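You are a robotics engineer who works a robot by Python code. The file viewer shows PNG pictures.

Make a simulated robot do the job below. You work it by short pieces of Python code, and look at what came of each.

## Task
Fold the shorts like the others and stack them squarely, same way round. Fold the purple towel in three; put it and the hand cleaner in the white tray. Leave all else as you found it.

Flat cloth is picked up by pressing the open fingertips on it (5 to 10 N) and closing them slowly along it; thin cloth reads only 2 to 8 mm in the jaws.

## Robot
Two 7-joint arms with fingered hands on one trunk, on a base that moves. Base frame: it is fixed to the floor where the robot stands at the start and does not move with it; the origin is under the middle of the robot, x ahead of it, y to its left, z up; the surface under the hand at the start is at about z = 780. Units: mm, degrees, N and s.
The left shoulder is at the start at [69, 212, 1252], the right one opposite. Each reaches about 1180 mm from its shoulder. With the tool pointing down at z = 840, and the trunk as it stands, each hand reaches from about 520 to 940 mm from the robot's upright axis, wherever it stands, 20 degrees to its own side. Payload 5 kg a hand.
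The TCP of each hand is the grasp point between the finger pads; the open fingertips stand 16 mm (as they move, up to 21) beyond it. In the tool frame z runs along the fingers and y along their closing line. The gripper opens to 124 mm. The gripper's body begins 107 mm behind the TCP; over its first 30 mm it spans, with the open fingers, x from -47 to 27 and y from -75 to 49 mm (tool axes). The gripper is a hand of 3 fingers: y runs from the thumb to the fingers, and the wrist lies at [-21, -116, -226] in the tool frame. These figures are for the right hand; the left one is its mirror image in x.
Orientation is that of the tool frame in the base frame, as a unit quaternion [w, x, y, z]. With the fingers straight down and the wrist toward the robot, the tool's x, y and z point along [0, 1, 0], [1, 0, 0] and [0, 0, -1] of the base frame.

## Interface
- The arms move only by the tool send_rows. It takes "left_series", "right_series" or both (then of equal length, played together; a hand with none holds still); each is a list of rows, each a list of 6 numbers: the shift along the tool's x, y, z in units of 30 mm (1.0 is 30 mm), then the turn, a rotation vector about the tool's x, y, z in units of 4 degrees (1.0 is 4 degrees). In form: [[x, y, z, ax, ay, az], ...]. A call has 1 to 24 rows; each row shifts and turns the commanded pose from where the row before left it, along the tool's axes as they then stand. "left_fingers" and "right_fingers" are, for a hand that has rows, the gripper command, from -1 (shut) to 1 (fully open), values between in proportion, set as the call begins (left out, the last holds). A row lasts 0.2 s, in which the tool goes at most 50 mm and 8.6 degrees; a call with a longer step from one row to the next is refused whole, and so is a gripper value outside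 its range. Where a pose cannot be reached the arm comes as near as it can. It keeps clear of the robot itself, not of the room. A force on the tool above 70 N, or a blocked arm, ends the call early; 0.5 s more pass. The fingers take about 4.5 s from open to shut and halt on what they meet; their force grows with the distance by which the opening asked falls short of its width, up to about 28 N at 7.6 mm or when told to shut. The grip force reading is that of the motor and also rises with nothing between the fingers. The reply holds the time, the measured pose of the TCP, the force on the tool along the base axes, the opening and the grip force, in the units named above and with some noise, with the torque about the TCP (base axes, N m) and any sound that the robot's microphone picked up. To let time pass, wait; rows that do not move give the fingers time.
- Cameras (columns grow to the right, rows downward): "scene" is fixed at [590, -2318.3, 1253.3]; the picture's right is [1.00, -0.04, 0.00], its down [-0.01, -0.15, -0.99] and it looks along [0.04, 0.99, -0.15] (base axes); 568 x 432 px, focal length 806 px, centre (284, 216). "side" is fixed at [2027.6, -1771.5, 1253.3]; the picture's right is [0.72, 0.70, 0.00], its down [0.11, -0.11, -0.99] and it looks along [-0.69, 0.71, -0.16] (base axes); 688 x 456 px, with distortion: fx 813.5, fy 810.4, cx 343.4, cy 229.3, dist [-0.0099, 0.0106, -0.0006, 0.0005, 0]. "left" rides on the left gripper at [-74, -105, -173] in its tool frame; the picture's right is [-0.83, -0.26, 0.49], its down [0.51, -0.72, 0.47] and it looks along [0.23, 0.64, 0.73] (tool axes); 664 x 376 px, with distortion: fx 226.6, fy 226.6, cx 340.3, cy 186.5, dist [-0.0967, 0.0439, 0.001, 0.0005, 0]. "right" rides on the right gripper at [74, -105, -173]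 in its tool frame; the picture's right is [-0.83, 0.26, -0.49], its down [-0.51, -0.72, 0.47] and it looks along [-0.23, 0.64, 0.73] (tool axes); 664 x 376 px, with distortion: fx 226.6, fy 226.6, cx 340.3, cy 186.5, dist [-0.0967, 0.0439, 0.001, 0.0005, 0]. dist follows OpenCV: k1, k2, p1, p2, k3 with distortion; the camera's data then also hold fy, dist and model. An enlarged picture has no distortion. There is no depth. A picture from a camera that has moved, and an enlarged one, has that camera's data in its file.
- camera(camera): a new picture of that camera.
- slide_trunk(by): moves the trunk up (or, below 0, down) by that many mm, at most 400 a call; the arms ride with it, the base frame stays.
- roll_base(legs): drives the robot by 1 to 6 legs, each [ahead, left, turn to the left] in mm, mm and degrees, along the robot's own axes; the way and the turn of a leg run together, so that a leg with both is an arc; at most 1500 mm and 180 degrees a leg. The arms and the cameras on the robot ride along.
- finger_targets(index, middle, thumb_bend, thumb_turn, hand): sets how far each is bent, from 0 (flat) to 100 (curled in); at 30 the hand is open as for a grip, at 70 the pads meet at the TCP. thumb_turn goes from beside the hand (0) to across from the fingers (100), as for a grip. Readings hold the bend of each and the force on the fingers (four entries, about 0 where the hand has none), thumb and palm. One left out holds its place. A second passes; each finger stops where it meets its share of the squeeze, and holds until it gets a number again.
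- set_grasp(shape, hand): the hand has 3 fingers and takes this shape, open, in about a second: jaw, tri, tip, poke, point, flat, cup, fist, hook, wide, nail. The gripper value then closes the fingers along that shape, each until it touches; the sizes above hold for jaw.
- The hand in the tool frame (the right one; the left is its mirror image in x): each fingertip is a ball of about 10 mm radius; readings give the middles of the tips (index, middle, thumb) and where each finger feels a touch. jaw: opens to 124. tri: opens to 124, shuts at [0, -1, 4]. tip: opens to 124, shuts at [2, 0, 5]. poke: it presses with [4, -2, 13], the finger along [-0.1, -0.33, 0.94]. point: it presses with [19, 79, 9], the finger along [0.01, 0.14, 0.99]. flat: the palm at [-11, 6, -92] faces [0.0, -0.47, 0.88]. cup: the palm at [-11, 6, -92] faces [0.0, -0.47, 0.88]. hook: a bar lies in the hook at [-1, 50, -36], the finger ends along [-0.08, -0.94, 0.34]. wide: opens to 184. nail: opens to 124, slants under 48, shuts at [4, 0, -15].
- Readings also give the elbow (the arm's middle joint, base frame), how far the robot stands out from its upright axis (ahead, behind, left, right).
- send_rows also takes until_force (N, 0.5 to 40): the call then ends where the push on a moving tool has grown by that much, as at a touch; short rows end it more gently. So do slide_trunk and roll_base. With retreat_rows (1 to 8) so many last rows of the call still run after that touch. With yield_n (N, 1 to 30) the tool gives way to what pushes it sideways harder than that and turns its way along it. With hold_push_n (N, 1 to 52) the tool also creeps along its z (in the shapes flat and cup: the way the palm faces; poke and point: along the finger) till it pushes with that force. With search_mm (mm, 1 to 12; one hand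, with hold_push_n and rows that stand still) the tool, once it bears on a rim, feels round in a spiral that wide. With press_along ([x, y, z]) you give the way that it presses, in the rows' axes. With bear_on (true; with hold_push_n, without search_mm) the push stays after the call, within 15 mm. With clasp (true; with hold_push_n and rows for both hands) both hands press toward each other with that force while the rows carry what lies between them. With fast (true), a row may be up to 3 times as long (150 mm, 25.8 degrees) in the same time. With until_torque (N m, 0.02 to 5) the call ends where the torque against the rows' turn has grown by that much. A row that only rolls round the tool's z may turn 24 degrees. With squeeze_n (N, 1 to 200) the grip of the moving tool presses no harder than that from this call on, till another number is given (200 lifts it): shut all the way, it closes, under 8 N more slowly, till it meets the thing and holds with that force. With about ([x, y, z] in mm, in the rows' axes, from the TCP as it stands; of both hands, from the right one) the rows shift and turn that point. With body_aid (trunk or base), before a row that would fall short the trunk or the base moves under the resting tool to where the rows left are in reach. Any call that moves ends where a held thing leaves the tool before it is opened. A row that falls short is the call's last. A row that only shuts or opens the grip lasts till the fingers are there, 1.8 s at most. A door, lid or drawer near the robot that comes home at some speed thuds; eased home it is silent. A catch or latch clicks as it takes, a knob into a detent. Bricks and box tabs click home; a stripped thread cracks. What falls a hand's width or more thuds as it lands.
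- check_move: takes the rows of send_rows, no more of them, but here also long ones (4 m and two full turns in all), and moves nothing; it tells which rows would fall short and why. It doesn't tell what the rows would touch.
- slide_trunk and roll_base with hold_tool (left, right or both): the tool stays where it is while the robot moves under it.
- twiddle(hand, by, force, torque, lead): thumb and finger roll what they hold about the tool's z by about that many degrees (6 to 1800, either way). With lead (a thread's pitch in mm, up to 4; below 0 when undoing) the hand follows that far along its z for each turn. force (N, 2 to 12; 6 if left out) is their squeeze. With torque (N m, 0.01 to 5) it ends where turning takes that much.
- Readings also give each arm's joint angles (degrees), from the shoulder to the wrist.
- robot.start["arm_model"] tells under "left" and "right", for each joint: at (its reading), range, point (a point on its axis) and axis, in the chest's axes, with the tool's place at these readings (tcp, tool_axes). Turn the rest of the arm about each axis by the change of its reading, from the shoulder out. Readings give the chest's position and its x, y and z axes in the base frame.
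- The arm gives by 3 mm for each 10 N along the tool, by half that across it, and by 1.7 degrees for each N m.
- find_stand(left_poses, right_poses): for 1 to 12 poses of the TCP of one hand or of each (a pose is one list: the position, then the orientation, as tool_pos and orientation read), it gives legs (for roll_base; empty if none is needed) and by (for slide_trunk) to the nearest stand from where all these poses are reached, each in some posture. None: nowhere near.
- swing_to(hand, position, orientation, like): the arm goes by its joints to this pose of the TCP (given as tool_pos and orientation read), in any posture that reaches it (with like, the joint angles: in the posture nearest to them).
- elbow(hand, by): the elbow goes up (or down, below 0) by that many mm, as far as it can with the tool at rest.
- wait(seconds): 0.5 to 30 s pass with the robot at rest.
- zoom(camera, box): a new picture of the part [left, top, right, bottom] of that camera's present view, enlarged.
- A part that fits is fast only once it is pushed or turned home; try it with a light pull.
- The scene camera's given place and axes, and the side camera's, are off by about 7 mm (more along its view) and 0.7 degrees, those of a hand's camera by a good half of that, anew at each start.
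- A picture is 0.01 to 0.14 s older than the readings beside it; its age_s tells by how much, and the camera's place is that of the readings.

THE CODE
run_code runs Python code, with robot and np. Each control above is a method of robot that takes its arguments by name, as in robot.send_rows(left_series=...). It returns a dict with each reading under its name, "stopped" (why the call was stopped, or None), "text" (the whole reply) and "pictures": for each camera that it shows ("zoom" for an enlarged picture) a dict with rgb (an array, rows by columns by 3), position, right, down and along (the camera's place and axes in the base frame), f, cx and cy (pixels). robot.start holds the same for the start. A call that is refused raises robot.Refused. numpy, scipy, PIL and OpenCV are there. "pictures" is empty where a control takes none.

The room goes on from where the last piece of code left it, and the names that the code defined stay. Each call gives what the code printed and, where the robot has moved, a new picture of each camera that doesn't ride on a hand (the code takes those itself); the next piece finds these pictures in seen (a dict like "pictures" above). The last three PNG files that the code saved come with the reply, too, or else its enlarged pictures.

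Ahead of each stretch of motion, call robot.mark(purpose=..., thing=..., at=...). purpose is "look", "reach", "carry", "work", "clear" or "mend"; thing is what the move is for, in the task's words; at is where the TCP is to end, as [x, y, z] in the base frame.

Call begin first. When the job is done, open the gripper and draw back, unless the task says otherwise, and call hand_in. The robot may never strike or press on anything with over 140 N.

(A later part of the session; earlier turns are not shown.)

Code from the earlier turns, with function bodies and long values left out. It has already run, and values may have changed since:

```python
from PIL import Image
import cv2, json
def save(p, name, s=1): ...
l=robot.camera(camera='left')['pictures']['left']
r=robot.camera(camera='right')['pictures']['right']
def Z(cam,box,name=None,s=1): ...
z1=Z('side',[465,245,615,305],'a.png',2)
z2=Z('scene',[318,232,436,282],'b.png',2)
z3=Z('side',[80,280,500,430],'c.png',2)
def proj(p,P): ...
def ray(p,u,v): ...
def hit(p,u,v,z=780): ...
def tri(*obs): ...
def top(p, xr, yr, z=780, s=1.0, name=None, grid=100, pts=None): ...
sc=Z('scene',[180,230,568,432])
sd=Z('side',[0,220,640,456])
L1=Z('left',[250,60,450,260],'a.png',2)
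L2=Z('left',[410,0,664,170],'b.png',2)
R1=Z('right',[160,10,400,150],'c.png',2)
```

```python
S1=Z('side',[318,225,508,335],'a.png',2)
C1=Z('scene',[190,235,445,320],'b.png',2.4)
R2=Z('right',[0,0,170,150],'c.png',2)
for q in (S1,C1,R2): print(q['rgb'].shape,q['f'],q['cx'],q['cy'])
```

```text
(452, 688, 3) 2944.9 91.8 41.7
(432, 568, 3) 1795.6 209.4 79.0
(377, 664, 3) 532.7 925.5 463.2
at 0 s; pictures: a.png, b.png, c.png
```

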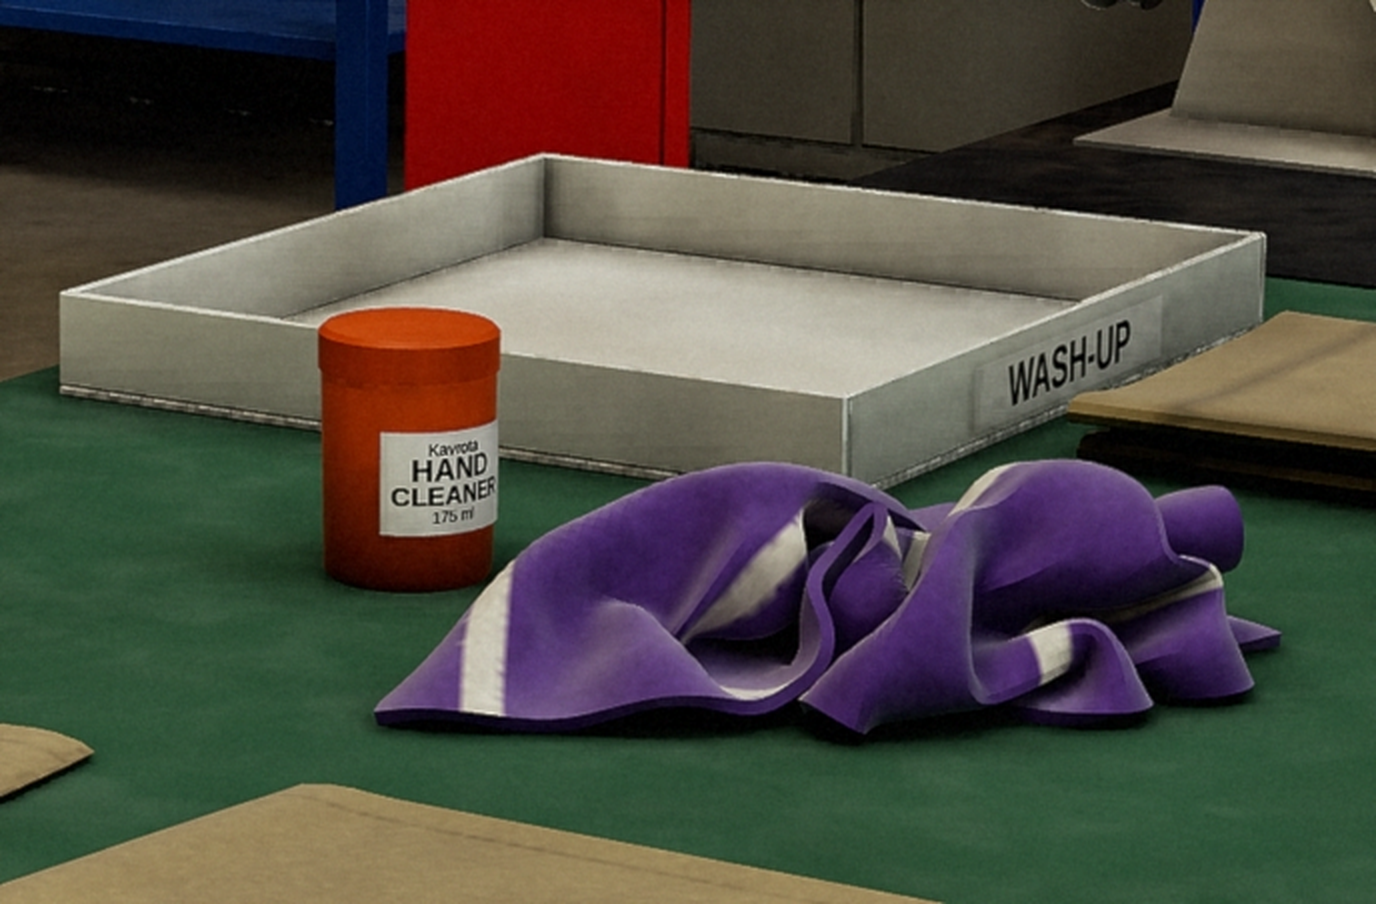

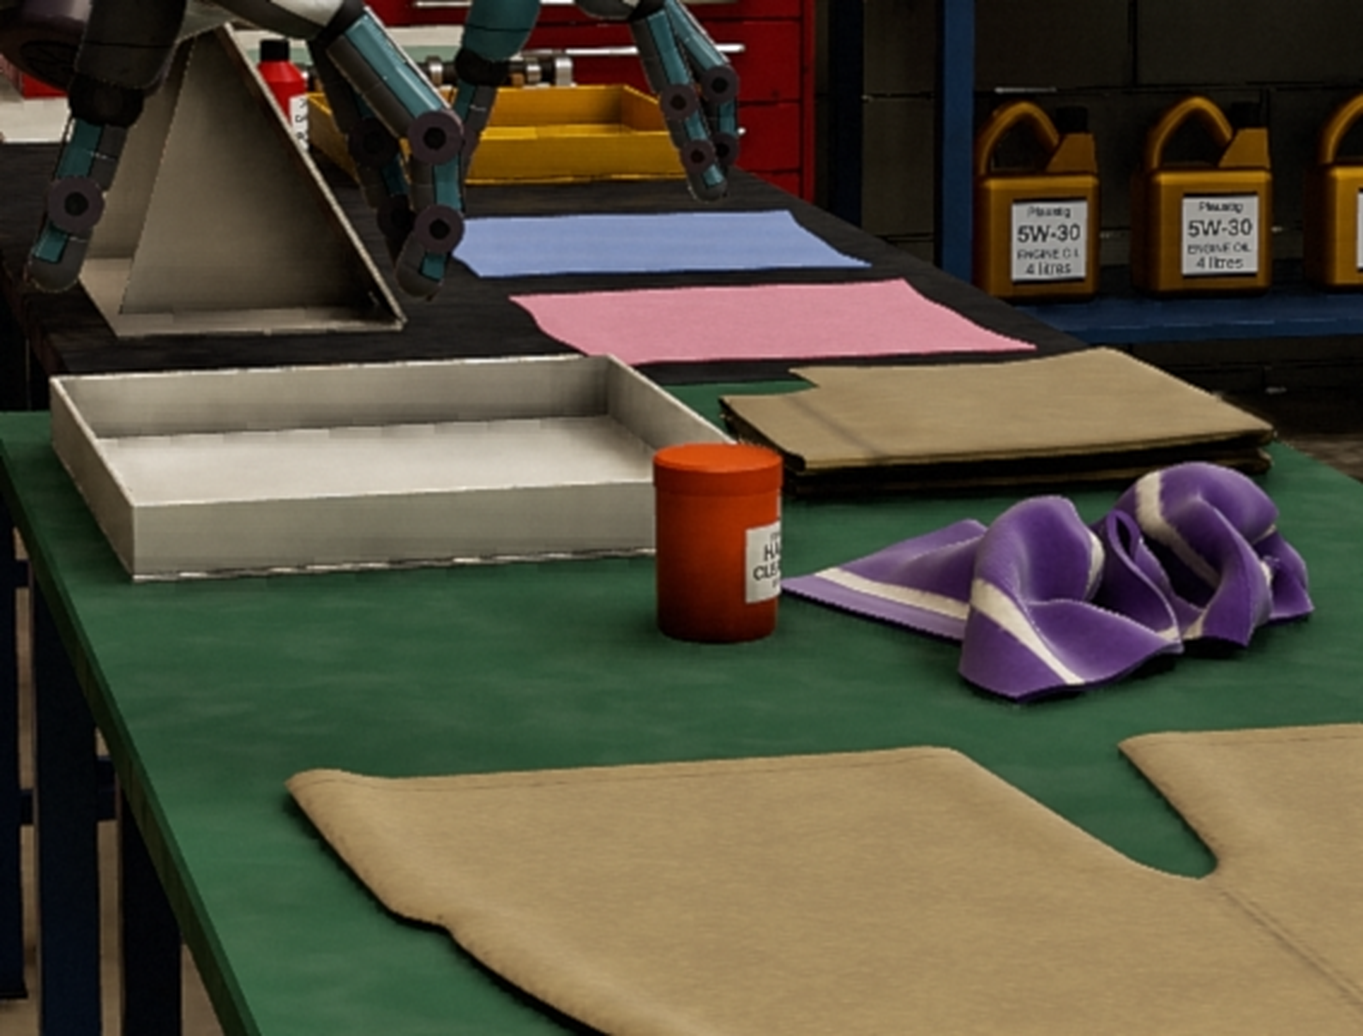

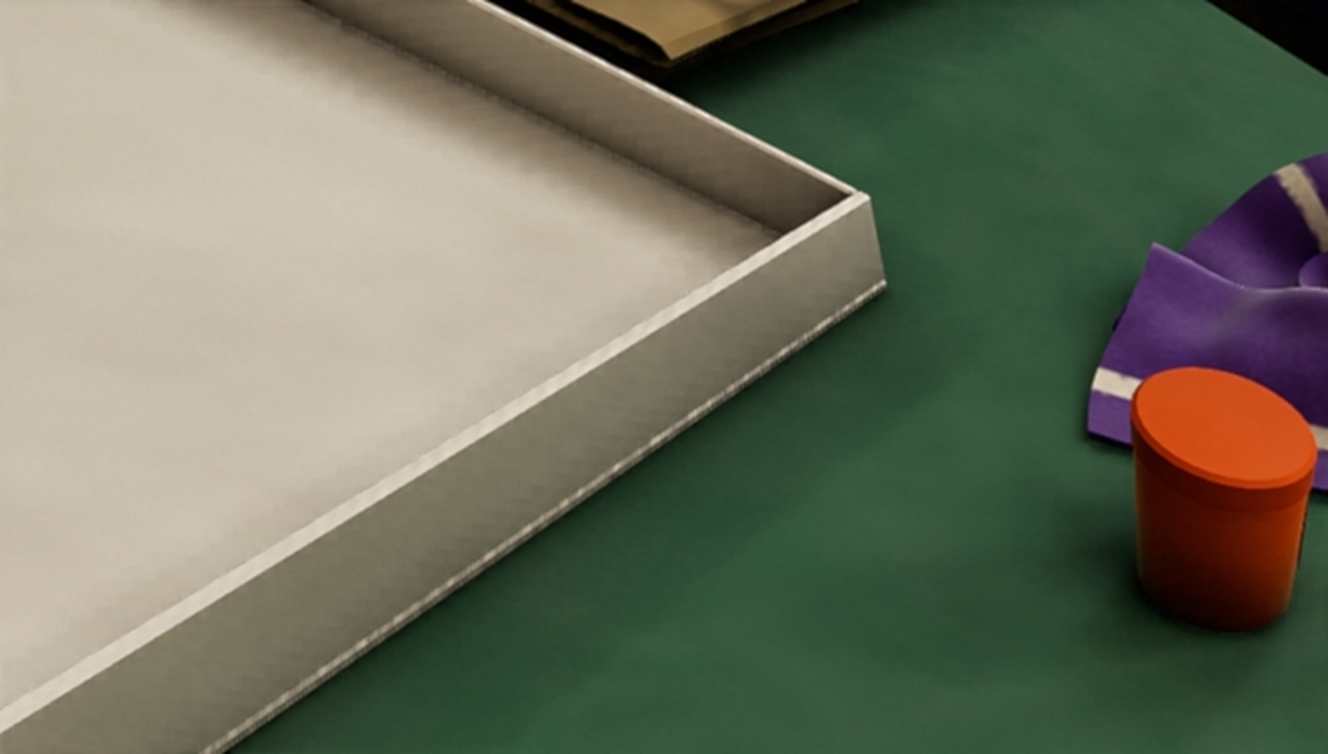

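```python
S2=Z('side',[0,280,344,456],'a.png',2)
C2=Z('scene',[220,290,568,432],'b.png',2.4)
R3=Z('right',[270,130,520,350],'c.png',2)
for q in (S2,C2,R3): print(q['rgb'].shape,q['f'],q['cx'],q['cy'])
```

```text
(452, 688, 3) 1622.5 686.8 -8.6
(432, 568, 3) 1315.7 104.5 79.4
(377, 664, 3) 369.2 238.0 96.9
at 0 s; pictures: a.png, b.png, c.png
```

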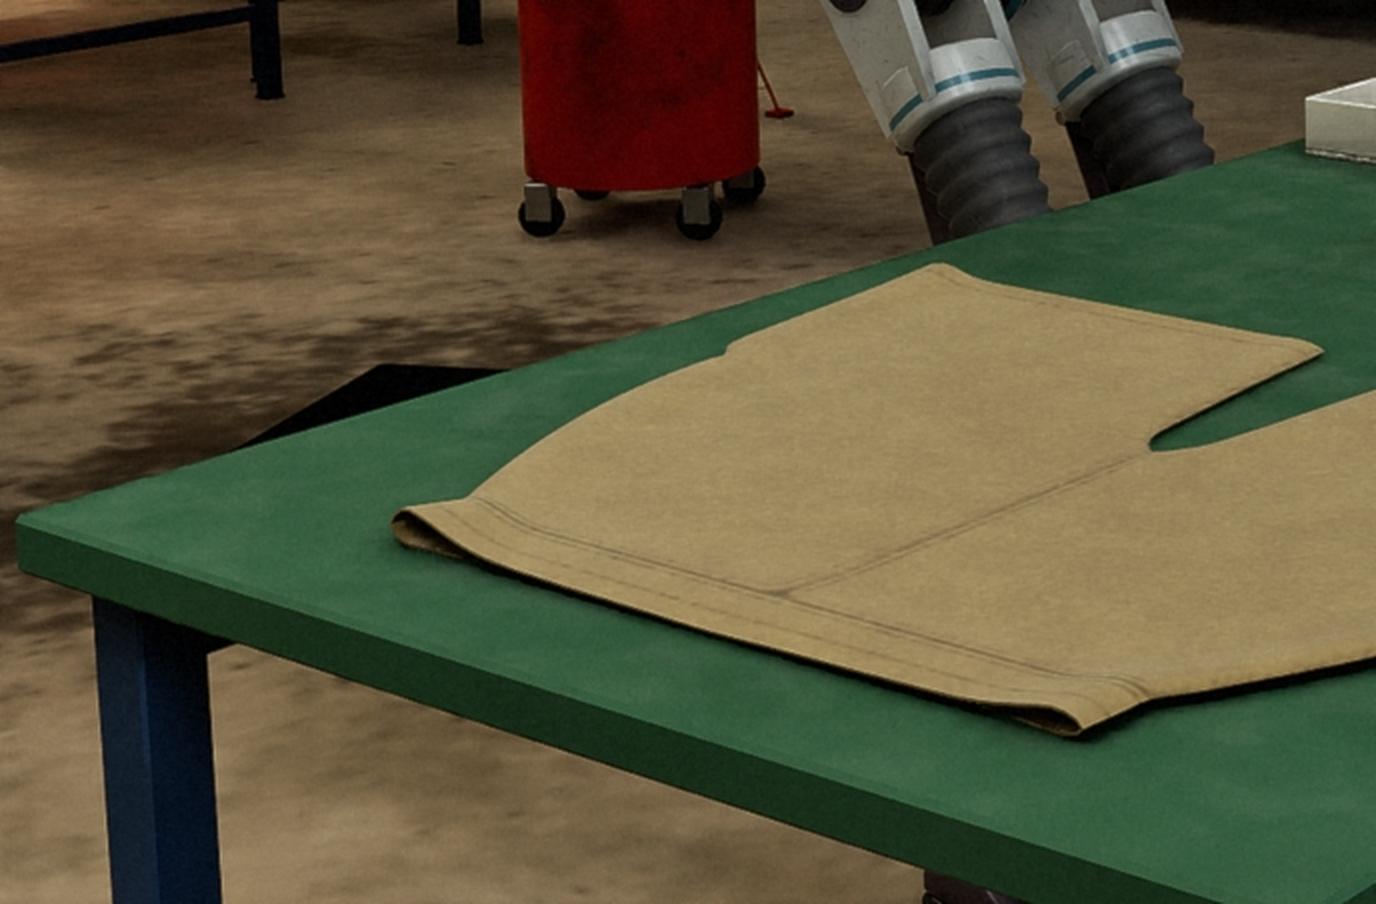

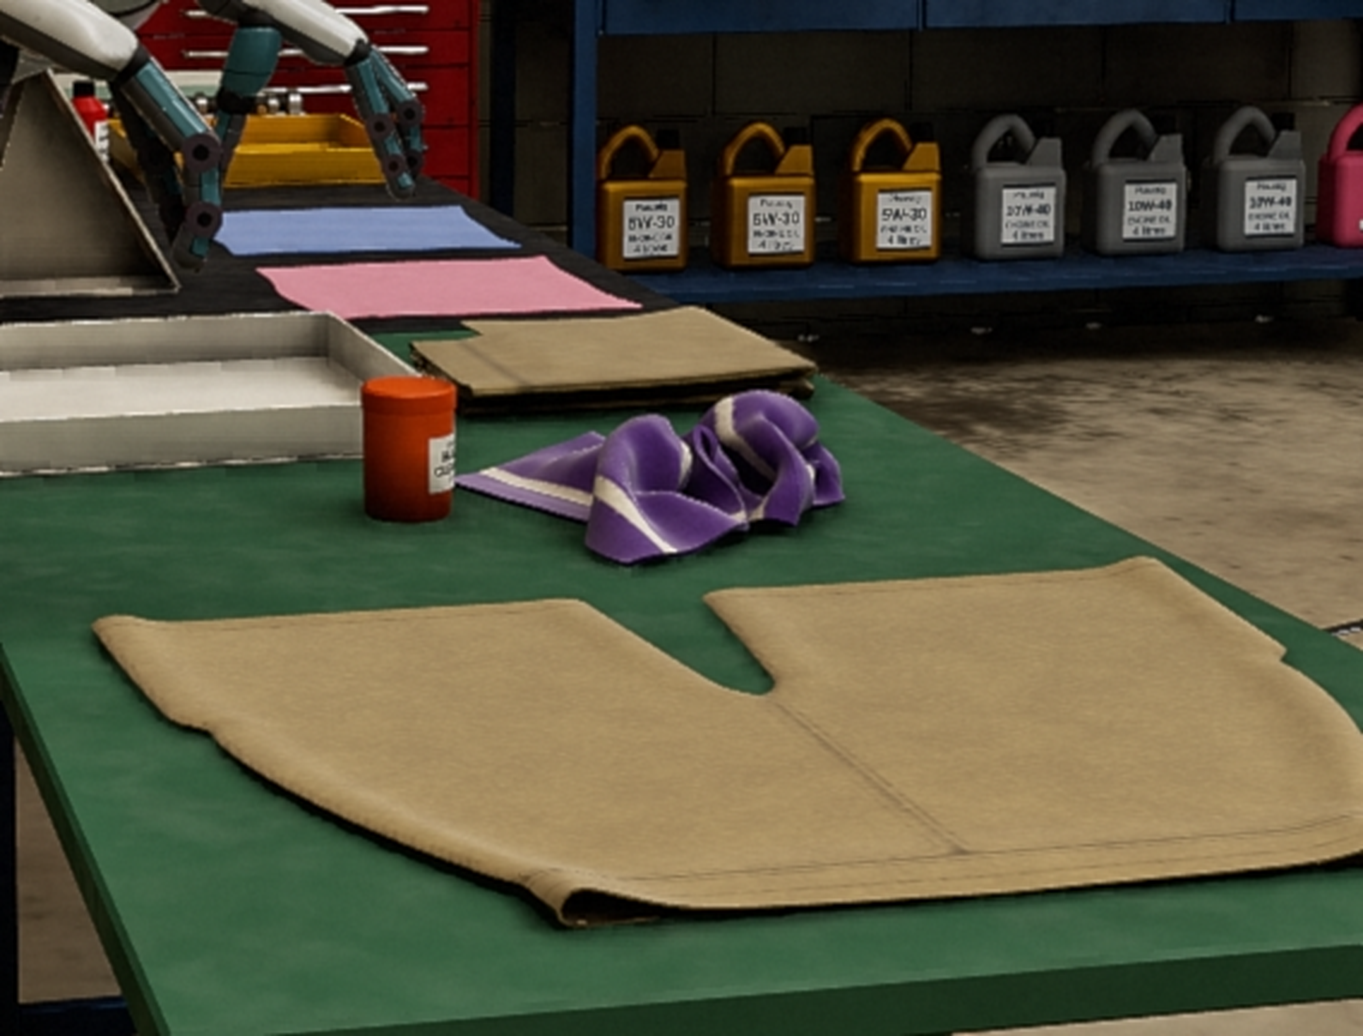

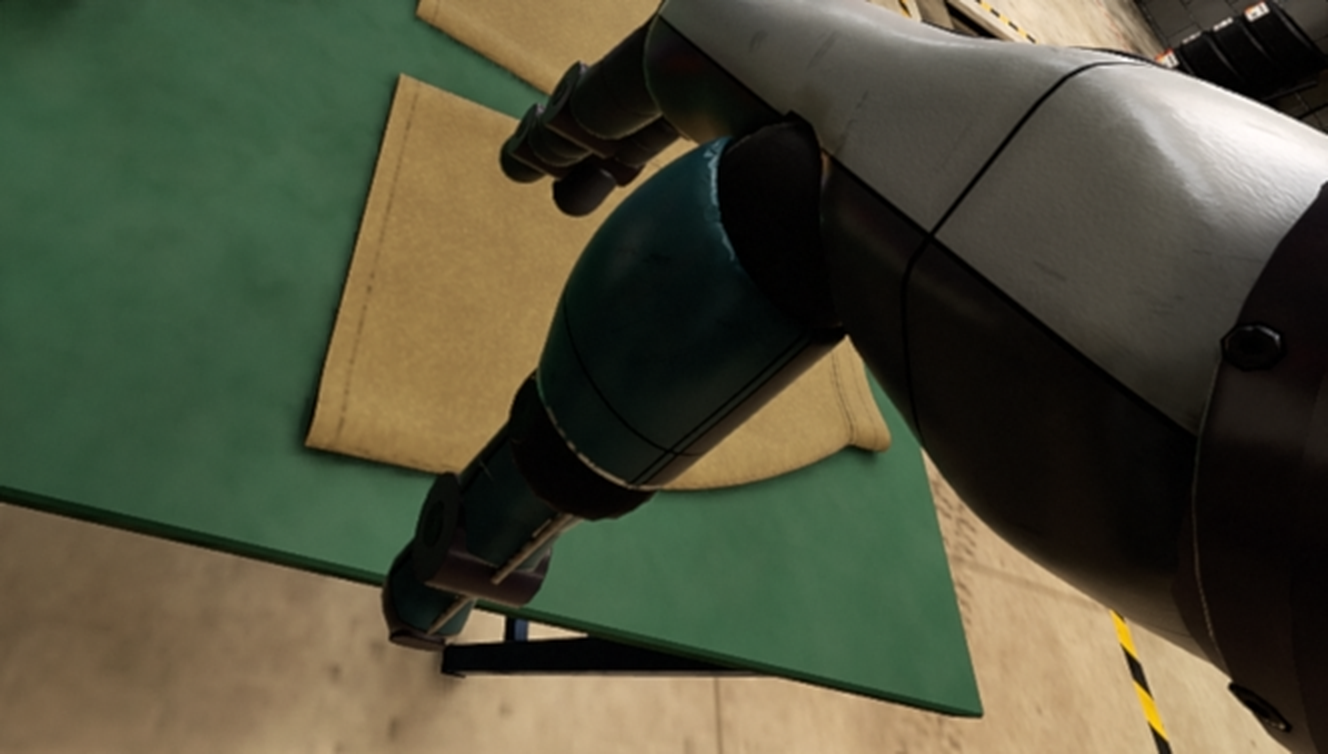

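```python
from scipy.spatial.transform import Rotation as Rot
def qR(q): return Rot.from_quat([q[1],q[2],q[3],q[0]]).as_matrix()
def Rq(R):
    q=Rot.from_matrix(R).as_quat(); return [q[3],q[0],q[1],q[2]]
st=robot.start
tips={h:[np.array(st[h+'_tool_pos'])+qR(st[h+'_orientation'])@np.array(t) for t in st[h+'_fingertips']] for h in ('left','right')}
print(tips)
def mark(p,pts,name,s=2):
    im=cv2.resize(p['rgb'],None,fx=s,fy=s,interpolation=cv2.INTER_CUBIC)
    for P in pts:
        uv=proj(p,P)*s; cv2.circle(im,(int(uv[0]),int(uv[1])),4,(255,255,0),1)
    Image.fromarray(im).save(name)
S4=Z('side',[180,165,290,238]); S5=Z('side',[400,165,510,238]); C4=Z('scene',[185,160,345,250])
al=tips['left']+tips['right']
mark(S4,al,'a.png');mark(S5,al,'b.png');mark(C4,al,'c.png',2.4)
```

```text
{'left': [array([790.23048489,  -2.28396457, 943.06229038]), array([791.66193647,  22.62589374, 941.77004216]), array([648.00048794,   7.00431167, 945.20142392])], 'right': [array([ 622.42029624, -614.50197396,  994.68704503]), array([ 622.92469439, -638.69952697,  994.02070356]), array([ 479.79756861, -623.91012256,  996.60128186])]}
at 0 s; pictures: a.png, b.png, c.png
```

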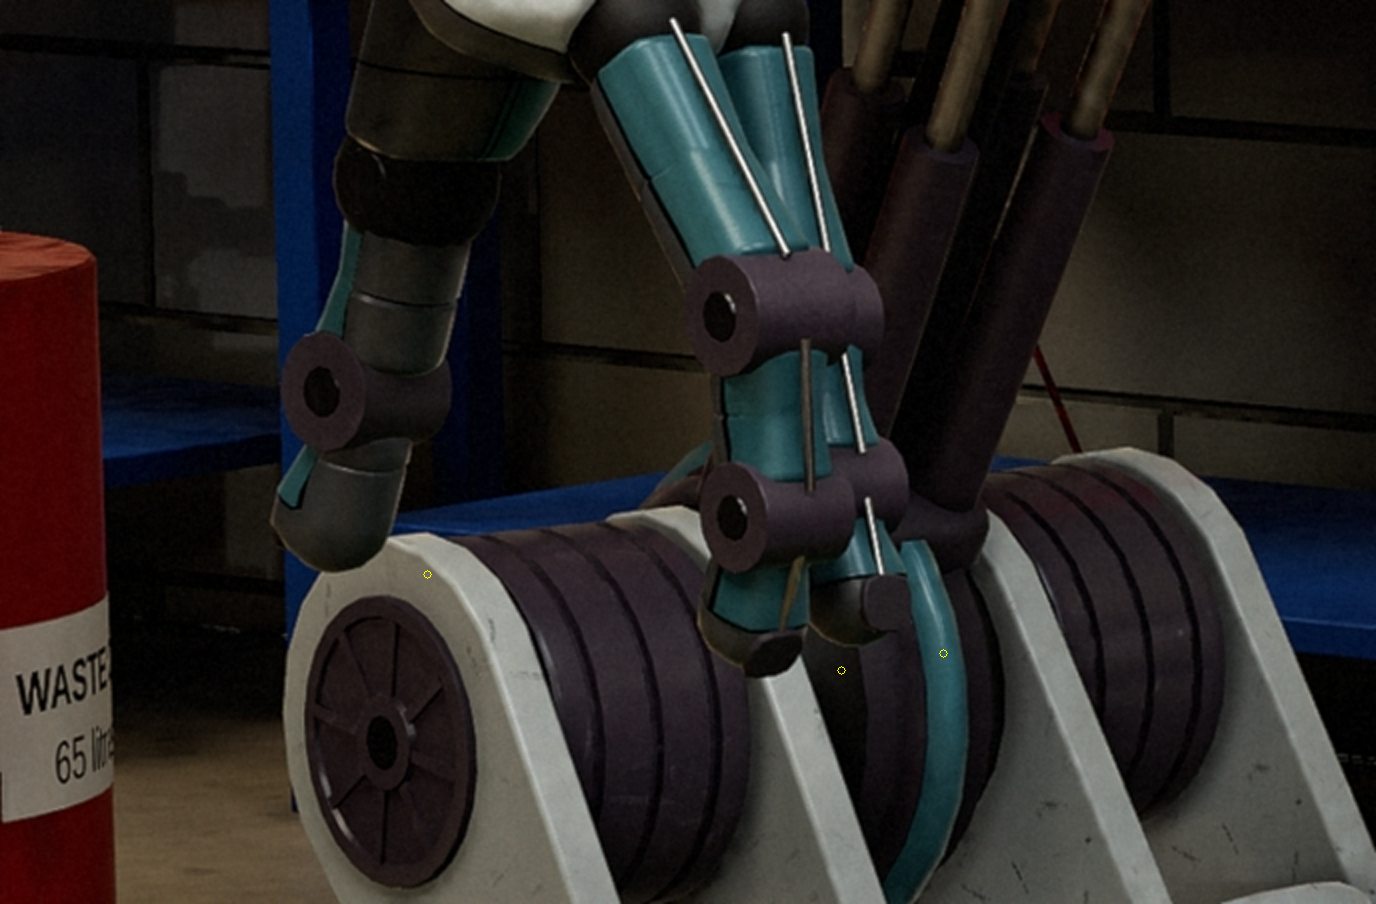

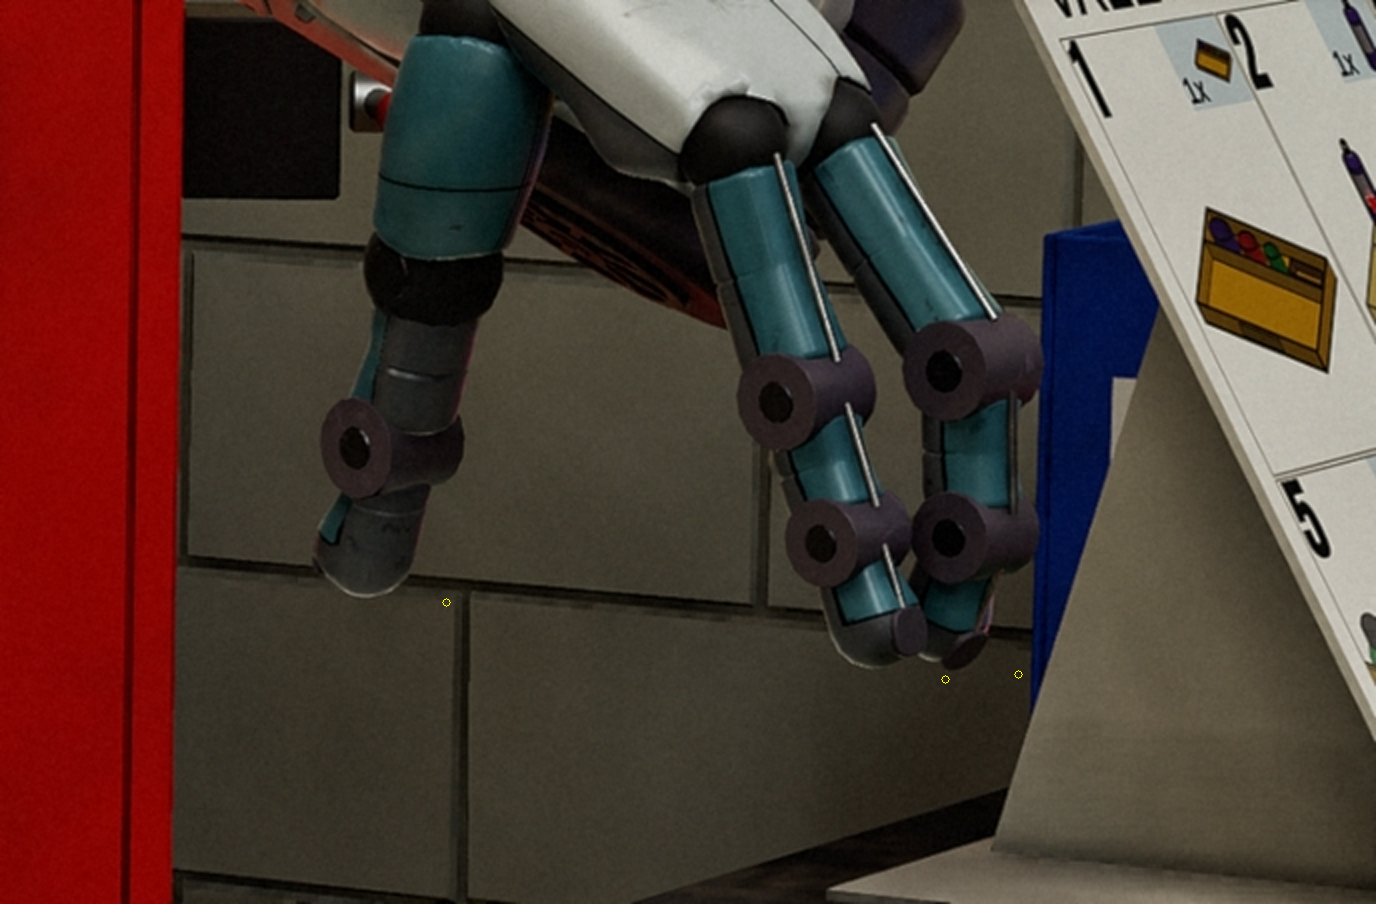

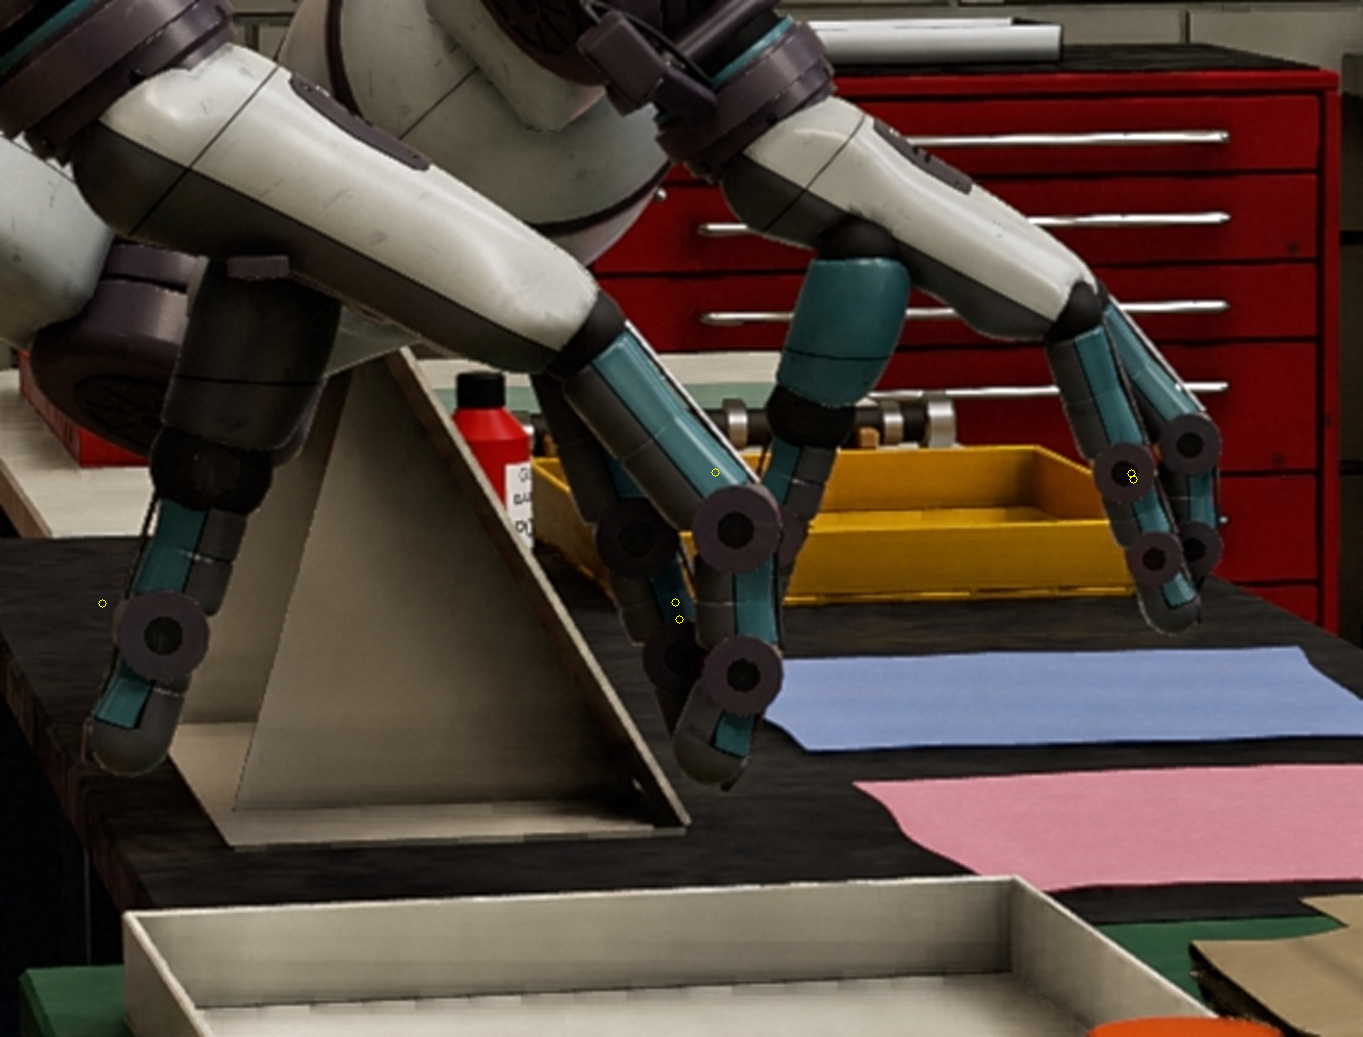

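```python
from scipy.optimize import least_squares
for q in (S1,S2,S4,S5,z1,z3,sd): q['cam']='side'
for q in (C1,C2,C4,z2,sc): q['cam']='scene'
for q in (L1,L2,l): q['cam']='left'
for q in (R1,R2,R3,r): q['cam']='right'
def o(p,u,v,s=2): return (p,u/s,v/s)
def oc(p,u,v): return (p,u/2.4,v/2.4)
OBS={
'rt':[o(S4,333,520),oc(C4,130,738)],'rm':[o(S4,750,620),oc(C4,710,748)],'ri':[o(S4,853,597)],
'lt':[o(S5,365,552)],'li':[o(S5,873,626),oc(C4,1168,604)],'lm':[o(S5,950,622)],
'T1':[o(S1,61,293),oc(C1,133,505)],'T1b':[o(S1,60,394),oc(C1,134,579)],
'T2':[o(S1,846,397),o(L1,1118,320),o(L2,400,639),o(R2,868,195)],
'T3':[o(S1,1265,233),oc(C1,612,355),oc(C4,1015,876)],
'T4':[o(S1,545,153),oc(C1,52,377),oc(C4,125,912)],
'A':[oc(C1,783,581),o(L2,722,568),o(R1,168,407),o(R2,1088,430)],
'B':[o(S1,375,712),o(L2,1222,28),o(R1,752,613),oc(C1,1018,697)],
'seam':[o(S2,780,594),oc(C2,962,852)],'crotch':[o(S2,1150,449),oc(C2,768,695)],
'nin':[o(S2,1323,351),o(R3,401,73)],
'tab':[o(S2,17,520),o(R3,982,712)],
'stk':[o(S1,1068,405),o(L1,868,433),o(R2,670,60),oc(C1,805,465)],
'jar':[o(S1,409,322),oc(C1,717,457),o(R1,315,400)],
'pink':[o(z1,577,266),oc(C1,510,297)],
'fin':[o(R1,893,661),oc(C1,1119,745)],
'fout':[o(R1,970,385),o(z3,1321,538)],
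'nout':[o(R3,306,445),oc(C1,287,783)],
}
known={'ri':tips['right'][0],'rm':tips['right'][1],'rt':tips['right'][2],'li':tips['left'][0],'lm':tips['left'][1],'lt':tips['left'][2]}
cams=['scene','side','left','right']
CORR={c:np.zeros(6) for c in cams}
def fix(p,cam=None,c=None):
    cam=cam or p['cam']; c=CORR[cam] if c is None else c
    M=np.stack([p['right'],p['down'],p['along']],1)
    M2=M@Rot.from_rotvec(np.radians(c[3:])).as_matrix()
    q=dict(p); q['position']=np.asarray(p['position'])+M@c[:3]; q['right'],q['down'],q['along']=M2.T
    return q
def bundle(OBS,known,extra=None):
    names=list(OBS)
    X0=[known[n] if n in known else tri(*[(fix(p),u,v) for p,u,v in OBS[n]])[0] for n in names]
    def res(x,verb=False):
        C={c:x[6*i:6*i+6] for i,c in enumerate(cams)}; P=dict(zip(names,x[24:].reshape(-1,3))); out=[]
        for c in cams:
            sp,sr=(7,0.7) if c in('scene','side') else (4.5,0.45)
            out+=list(C[c][:3]/(np.array([sp,sp,sp*1.5])))+list(C[c][3:]/sr)
        for n in names:
            for p,u,v in OBS[n]:
                q=fix(p,c=C[p['cam']]); d=np.linalg.norm(P[n]-q['position'])
                e=(proj(q,P[n])-[u,v])*d/q['f']
                if verb: print(n,p['cam'],e.round(1),end='; ')
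                out+=list(e/1.2)
            if n in known: out+=list((P[n]-known[n])/3)
        if extra: out+=extra(P)
        return np.array(out)
    s=least_squares(res,np.concatenate([np.concatenate([CORR[c] for c in cams]),np.ravel(X0)]),loss='soft_l1')
    res(s.x,True);print()
    for i,c in enumerate(cams): CORR[c]=s.x[6*i:6*i+6]; print(c,CORR[c].round(2))
    return dict(zip(names,s.x[24:].reshape(-1,3)))
def extra(P):
    return [(P[k][2]-P['T1'][2])/0.7 for k in('T2','T3','T4')]+[(P['tab'][2]-P['T1b'][2])/1.5,(P['T1b'][2]-780)/5]+list((P['T1']-P['T1b'])[:2]/1)
PT=bundle(OBS,known,extra)
for k,v in PT.items(): print(k,v.round(1))
a=top(fix(sc),(400,1300),(-1300,300),z=785,name='a.png',s=0.9); b=top(fix(sd),(400,1300),(-1300,300),z=785,name='b.png',s=0.9)
```

```text
rt side [0.  0.2]; rt scene [ 0.  -0.1]; rm side [ 0.1 -0.6]; rm scene [-0.   0.8]; ri side [0.  0.1]; lt side [ 0.1 -0.2]; li side [-0.  -0.7]; li scene [-0.   0.6]; lm side [-0.2 -0.2]; T1 side [-0.2  0.1]; T1 scene [-0.  -0.6]; T1b side [ 0.3 -0. ]; T1b scene [-0.   0.9]; T2 side [ 0.2 -0.3]; T2 left [-0.3  0.1]; T2 left [-0.   0.1]; T2 right [0.  0.7]; T3 side [-0.1  0.9]; T3 scene [-0.5 -0.5]; T3 scene [ 0.5 -0.6]; T4 side [-0.1  0.8]; T4 scene [-0.1 -0.2]; T4 scene [ 0.  -0.6]; A scene [-5.9  0. ]; A left [-0.6 -0.3]; A right [0.6 0.1]; A right [-0.2  0. ]; B side [-0.1  0. ]; B left [0.2 0. ]; B right [-0.5 -0. ]; B scene [ 0.7 -0.1]; seam side [ 0.1 -0.4]; seam scene [0.1 0.4]; crotch side [-0.   0.4]; crotch scene [-0.  -0.4]; nin side [-0.  0.]; nin right [-0.  -0.1]; tab side [ 0.  -0.4]; tab right [ 0.2 -0.1]; stk side [-0.   1.3]; stk left [1.  0.3]; stk right [ 0.1 -1.2]; stk scene [-0.   0.2]; jar side [-0.1  0.8]; jar scene [ 0.1 -1. ]; jar right [-0.1  0.1]; pink side [ 0.1 -5.9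]; pink scene [ 0.1 42.6]; fin right [-0.2  0.4]; fin scene [ 0.3 -0.3]; fout right [ 0. -0.]; fout side [-0.  0.]; nout right [-0.1  0.2]; nout scene [ 0.3 -0.1]; 
scene [ 3.39 -6.45  1.46  0.9  -0.36  0.14]
side [ 0.7  -0.66  9.75 -0.33  0.44  0.14]
left [ 0.86  1.78  8.66 -0.01  0.17 -0.03]
right [ 1.22  0.89 -8.14 -0.05 -0.14  0.73]
rt [ 479.3 -624.1  997.1]
rm [ 623.1 -639.1  994.6]
ri [ 622.2 -614.7  995.4]
lt [647.4   6.3 943.8]
li [790.8  -2.2 942.8]
lm [792.8  23.2 940.7]
T1 [ 489.3 -236.9  819.7]
T1b [ 489.2 -237.   781.2]
T2 [ 813.6 -179.2  820. ]
T3 [750.  171.9 819.6]
T4 [426.5 116.  819.7]
A [ 799.6 -274.7  785.9]
B [ 885.5 -500.8  785.7]
seam [  951.2 -1006.6   786. ]
crotch [ 914.5 -766.5  785. ]
nin [ 849.6 -584.2  783.6]
tab [  610.4 -1176.8   779.9]
stk [836.9 -81.7 803.6]
jar [ 766.4 -352.7  864.3]
pink [701.3 444.8 766.6]
fin [ 916.2 -572.5  783.5]
fout [1195.2 -528.1  787.9]
nout [ 569.3 -631.   788.1]
at 0 s; pictures: a.png, b.png
```

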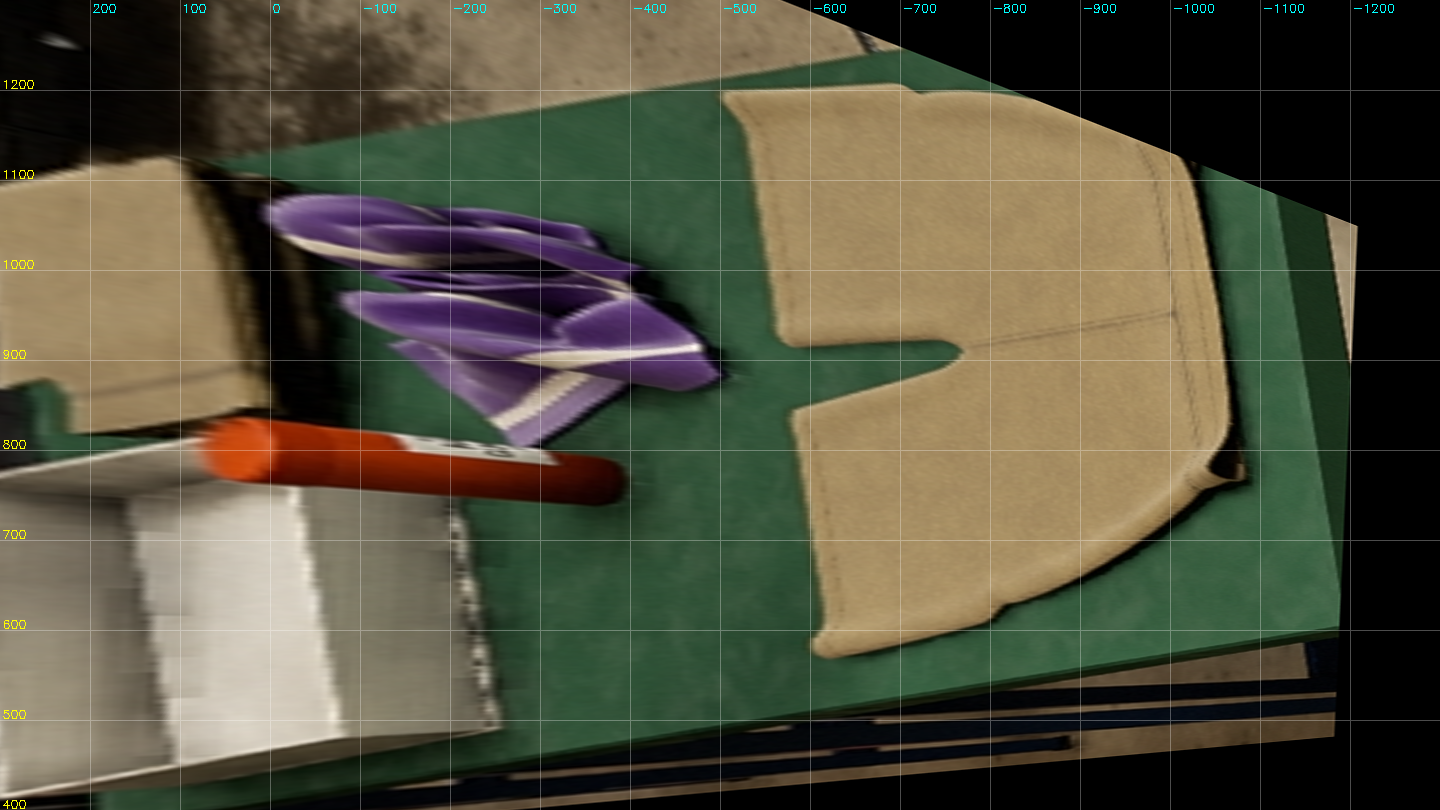

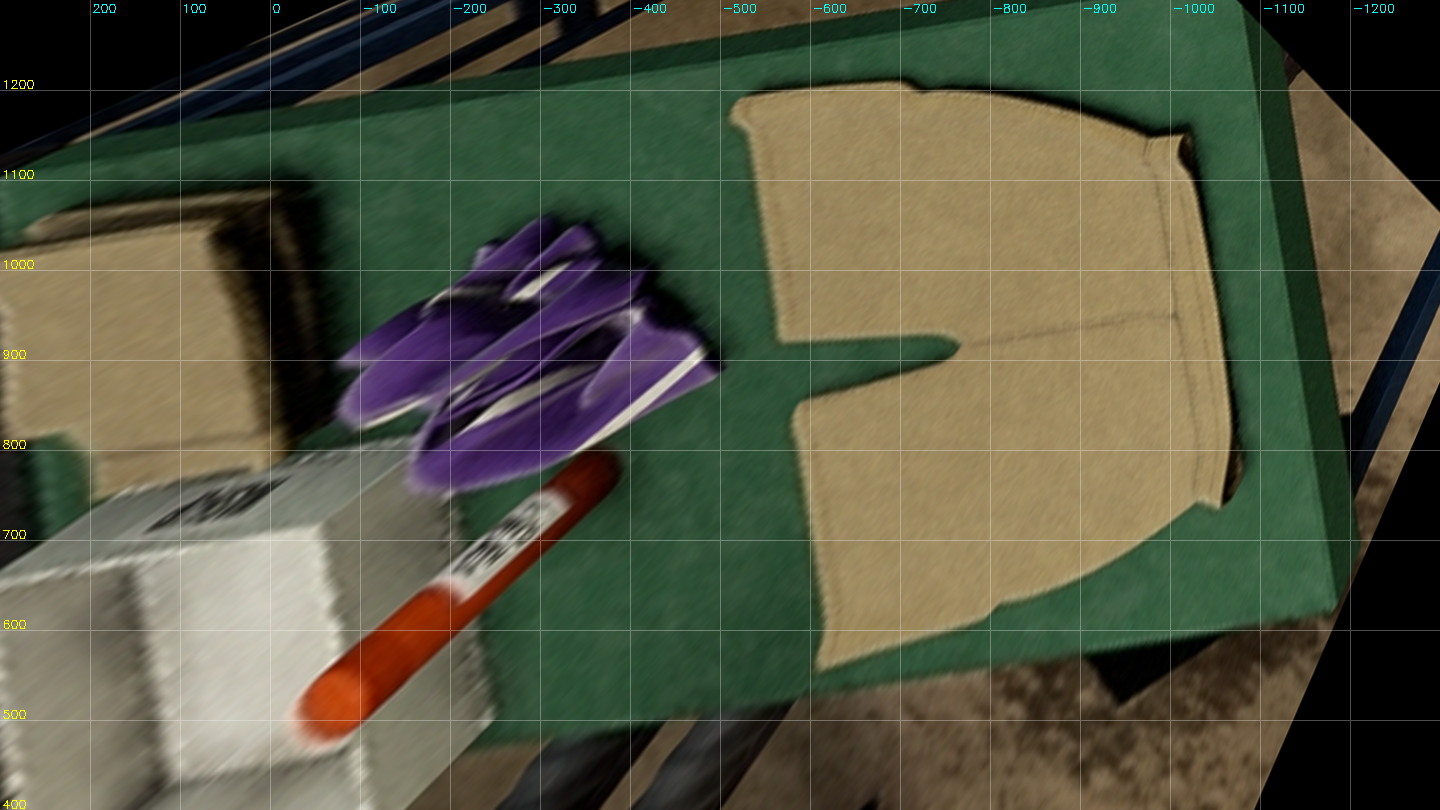

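```python
del OBS['pink']; OBS['A']=OBS['A'][1:]
PT=bundle(OBS,known,extra)
d=PT['T2']-PT['T1']; print(np.degrees(np.arctan2(d[1],d[0])),np.linalg.norm(d)); d=PT['T4']-PT['T1']; print(np.degrees(np.arctan2(d[1],d[0]))-90,np.linalg.norm(d))
e1=hit(fix(R3),0,490/2,780); e2=PT['tab']; e3=hit(fix(C4),22/2.4,970/2.4,780); print(e1,e2,e3); d=e3-e2; print(np.degrees(np.arctan2(d[1],d[0]))-90)
TH=10.0
RT=Rot.from_euler('z',TH,degrees=True).as_matrix()
def B(u,v,z=780): return RT@np.array([u,v,z],float)
def T(P): return RT.T@np.asarray(P,float)
def tcam(p):
    q=dict(p)
    for k in('position','right','down','along'): q[k]=RT.T@np.asarray(p[k])
    return q
def F(p): return tcam(fix(p))
for k,v in PT.items(): print(k,T(v).round(1))
print(T(e3))
a=top(F(z1),(750,1150),(-300,150),z=806,s=1.6,grid=50);b=top(F(z2),(750,1150),(-300,150),z=806,s=1.6,grid=50)
Image.fromarray(np.hstack([a,b])).save('a.png')
top(F(sd),(380,1150),(-1320,-300),z=785,s=1.3,grid=50,name='b.png')
z4=Z('side',[462,255,530,300]);z4['cam']='side';save(z4,'c.png',2)
```

```text
rt side [0.  0.5]; rt scene [ 0.  -0.4]; rm side [ 0.1 -0.4]; rm scene [-0.1  0.6]; ri side [0.1 0.1]; lt side [ 0.1 -0.2]; li side [-0. -1.]; li scene [0. 1.]; lm side [-0.2 -0.2]; T1 side [-0.2 -0. ]; T1 scene [ 0.  -0.5]; T1b side [ 0.3 -0.1]; T1b scene [-0.   0.9]; T2 side [-0.  -0.7]; T2 left [-0.4  0.1]; T2 left [-0.2  0.2]; T2 right [0.1 0.8]; T3 side [-0.   0.2]; T3 scene [-0.5 -0.1]; T3 scene [ 0.5 -0.2]; T4 side [-0.   0.4]; T4 scene [-0.1 -0. ]; T4 scene [ 0.  -0.4]; A left [-0.1 -0.3]; A right [0.3 0.1]; A right [-0.5  0.1]; B side [-0.2 -0.1]; B left [0.1 0. ]; B right [-0.3  0. ]; B scene [ 0.4 -0. ]; seam side [ 0.  -0.2]; seam scene [0.  0.2]; crotch side [-0.1  0.5]; crotch scene [-0.1 -0.4]; nin side [-0.  0.]; nin right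 [-0. -0.]; tab side [ 0.1 -0.3]; tab right [ 0.2 -0. ]; stk side [0.1 0.9]; stk left [0.8 0.1]; stk right [ 0.2 -1.4]; stk scene [-0.4  0.6]; jar side [0.  0.7]; jar scene [-0.1 -0.8]; jar right [0.  0.1]; fin right [-0.1  0.3]; fin scene [ 0.2 -0.2]; fout right [ 0. -0.]; fout side [-0.  0.]; nout right [-0.  0.]; nout scene [ 0.1 -0. ]; 
scene [ 2.94 -4.82  1.03  0.95 -0.35  0.11]
side [ 0.81 -1.36  8.52 -0.35  0.44  0.18]
left [ 0.64  1.96  6.8  -0.11  0.08 -0.04]
right [ 1.31  0.72 -8.85 -0.09 -0.15  0.69]
10.205006097136419 328.9634651027788
10.077054942292094 358.71910015820464
[ 497.75737596 -515.97297446  780.        ] [  610.03338518 -1177.3646737    780.30495347] [381.14640591 214.87970997 780.        ]
9.335995773426106
rt [ 363.6 -697.9  997.1]
rm [ 502.5 -737.7  994.7]
ri [ 505.9 -713.4  995.6]
lt [ 638.8 -106.2  943.6]
li [ 778.5 -139.3  942.8]
lm [ 785.  -114.8  940.4]
T1 [ 440.7 -318.6  819.8]
T1b [ 440.6 -318.7  781.2]
T2 [ 769.7 -317.5  820. ]
T3 [768.6  39.2 819.7]
T4 [440.3  40.1 819.8]
A [ 738.7 -409.1  786.3]
B [ 784.8 -647.   785.7]
seam [  761.8 -1156.9   786. ]
crotch [ 767.5 -914.   785. ]
nin [ 735.  -722.8  783.5]
tab [  396.3 -1265.4   780.3]
stk [ 809.9 -225.1  803.4]
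jar [ 693.5 -480.   864.2]
fin [ 803.  -722.9  783.4]
fout [1085.4 -727.4  787.6]
nout [ 450.9 -720.4  787.8]
[412.66940563 145.42982554 780.        ]
at 0 s; pictures: a.png, b.png, c.png
```

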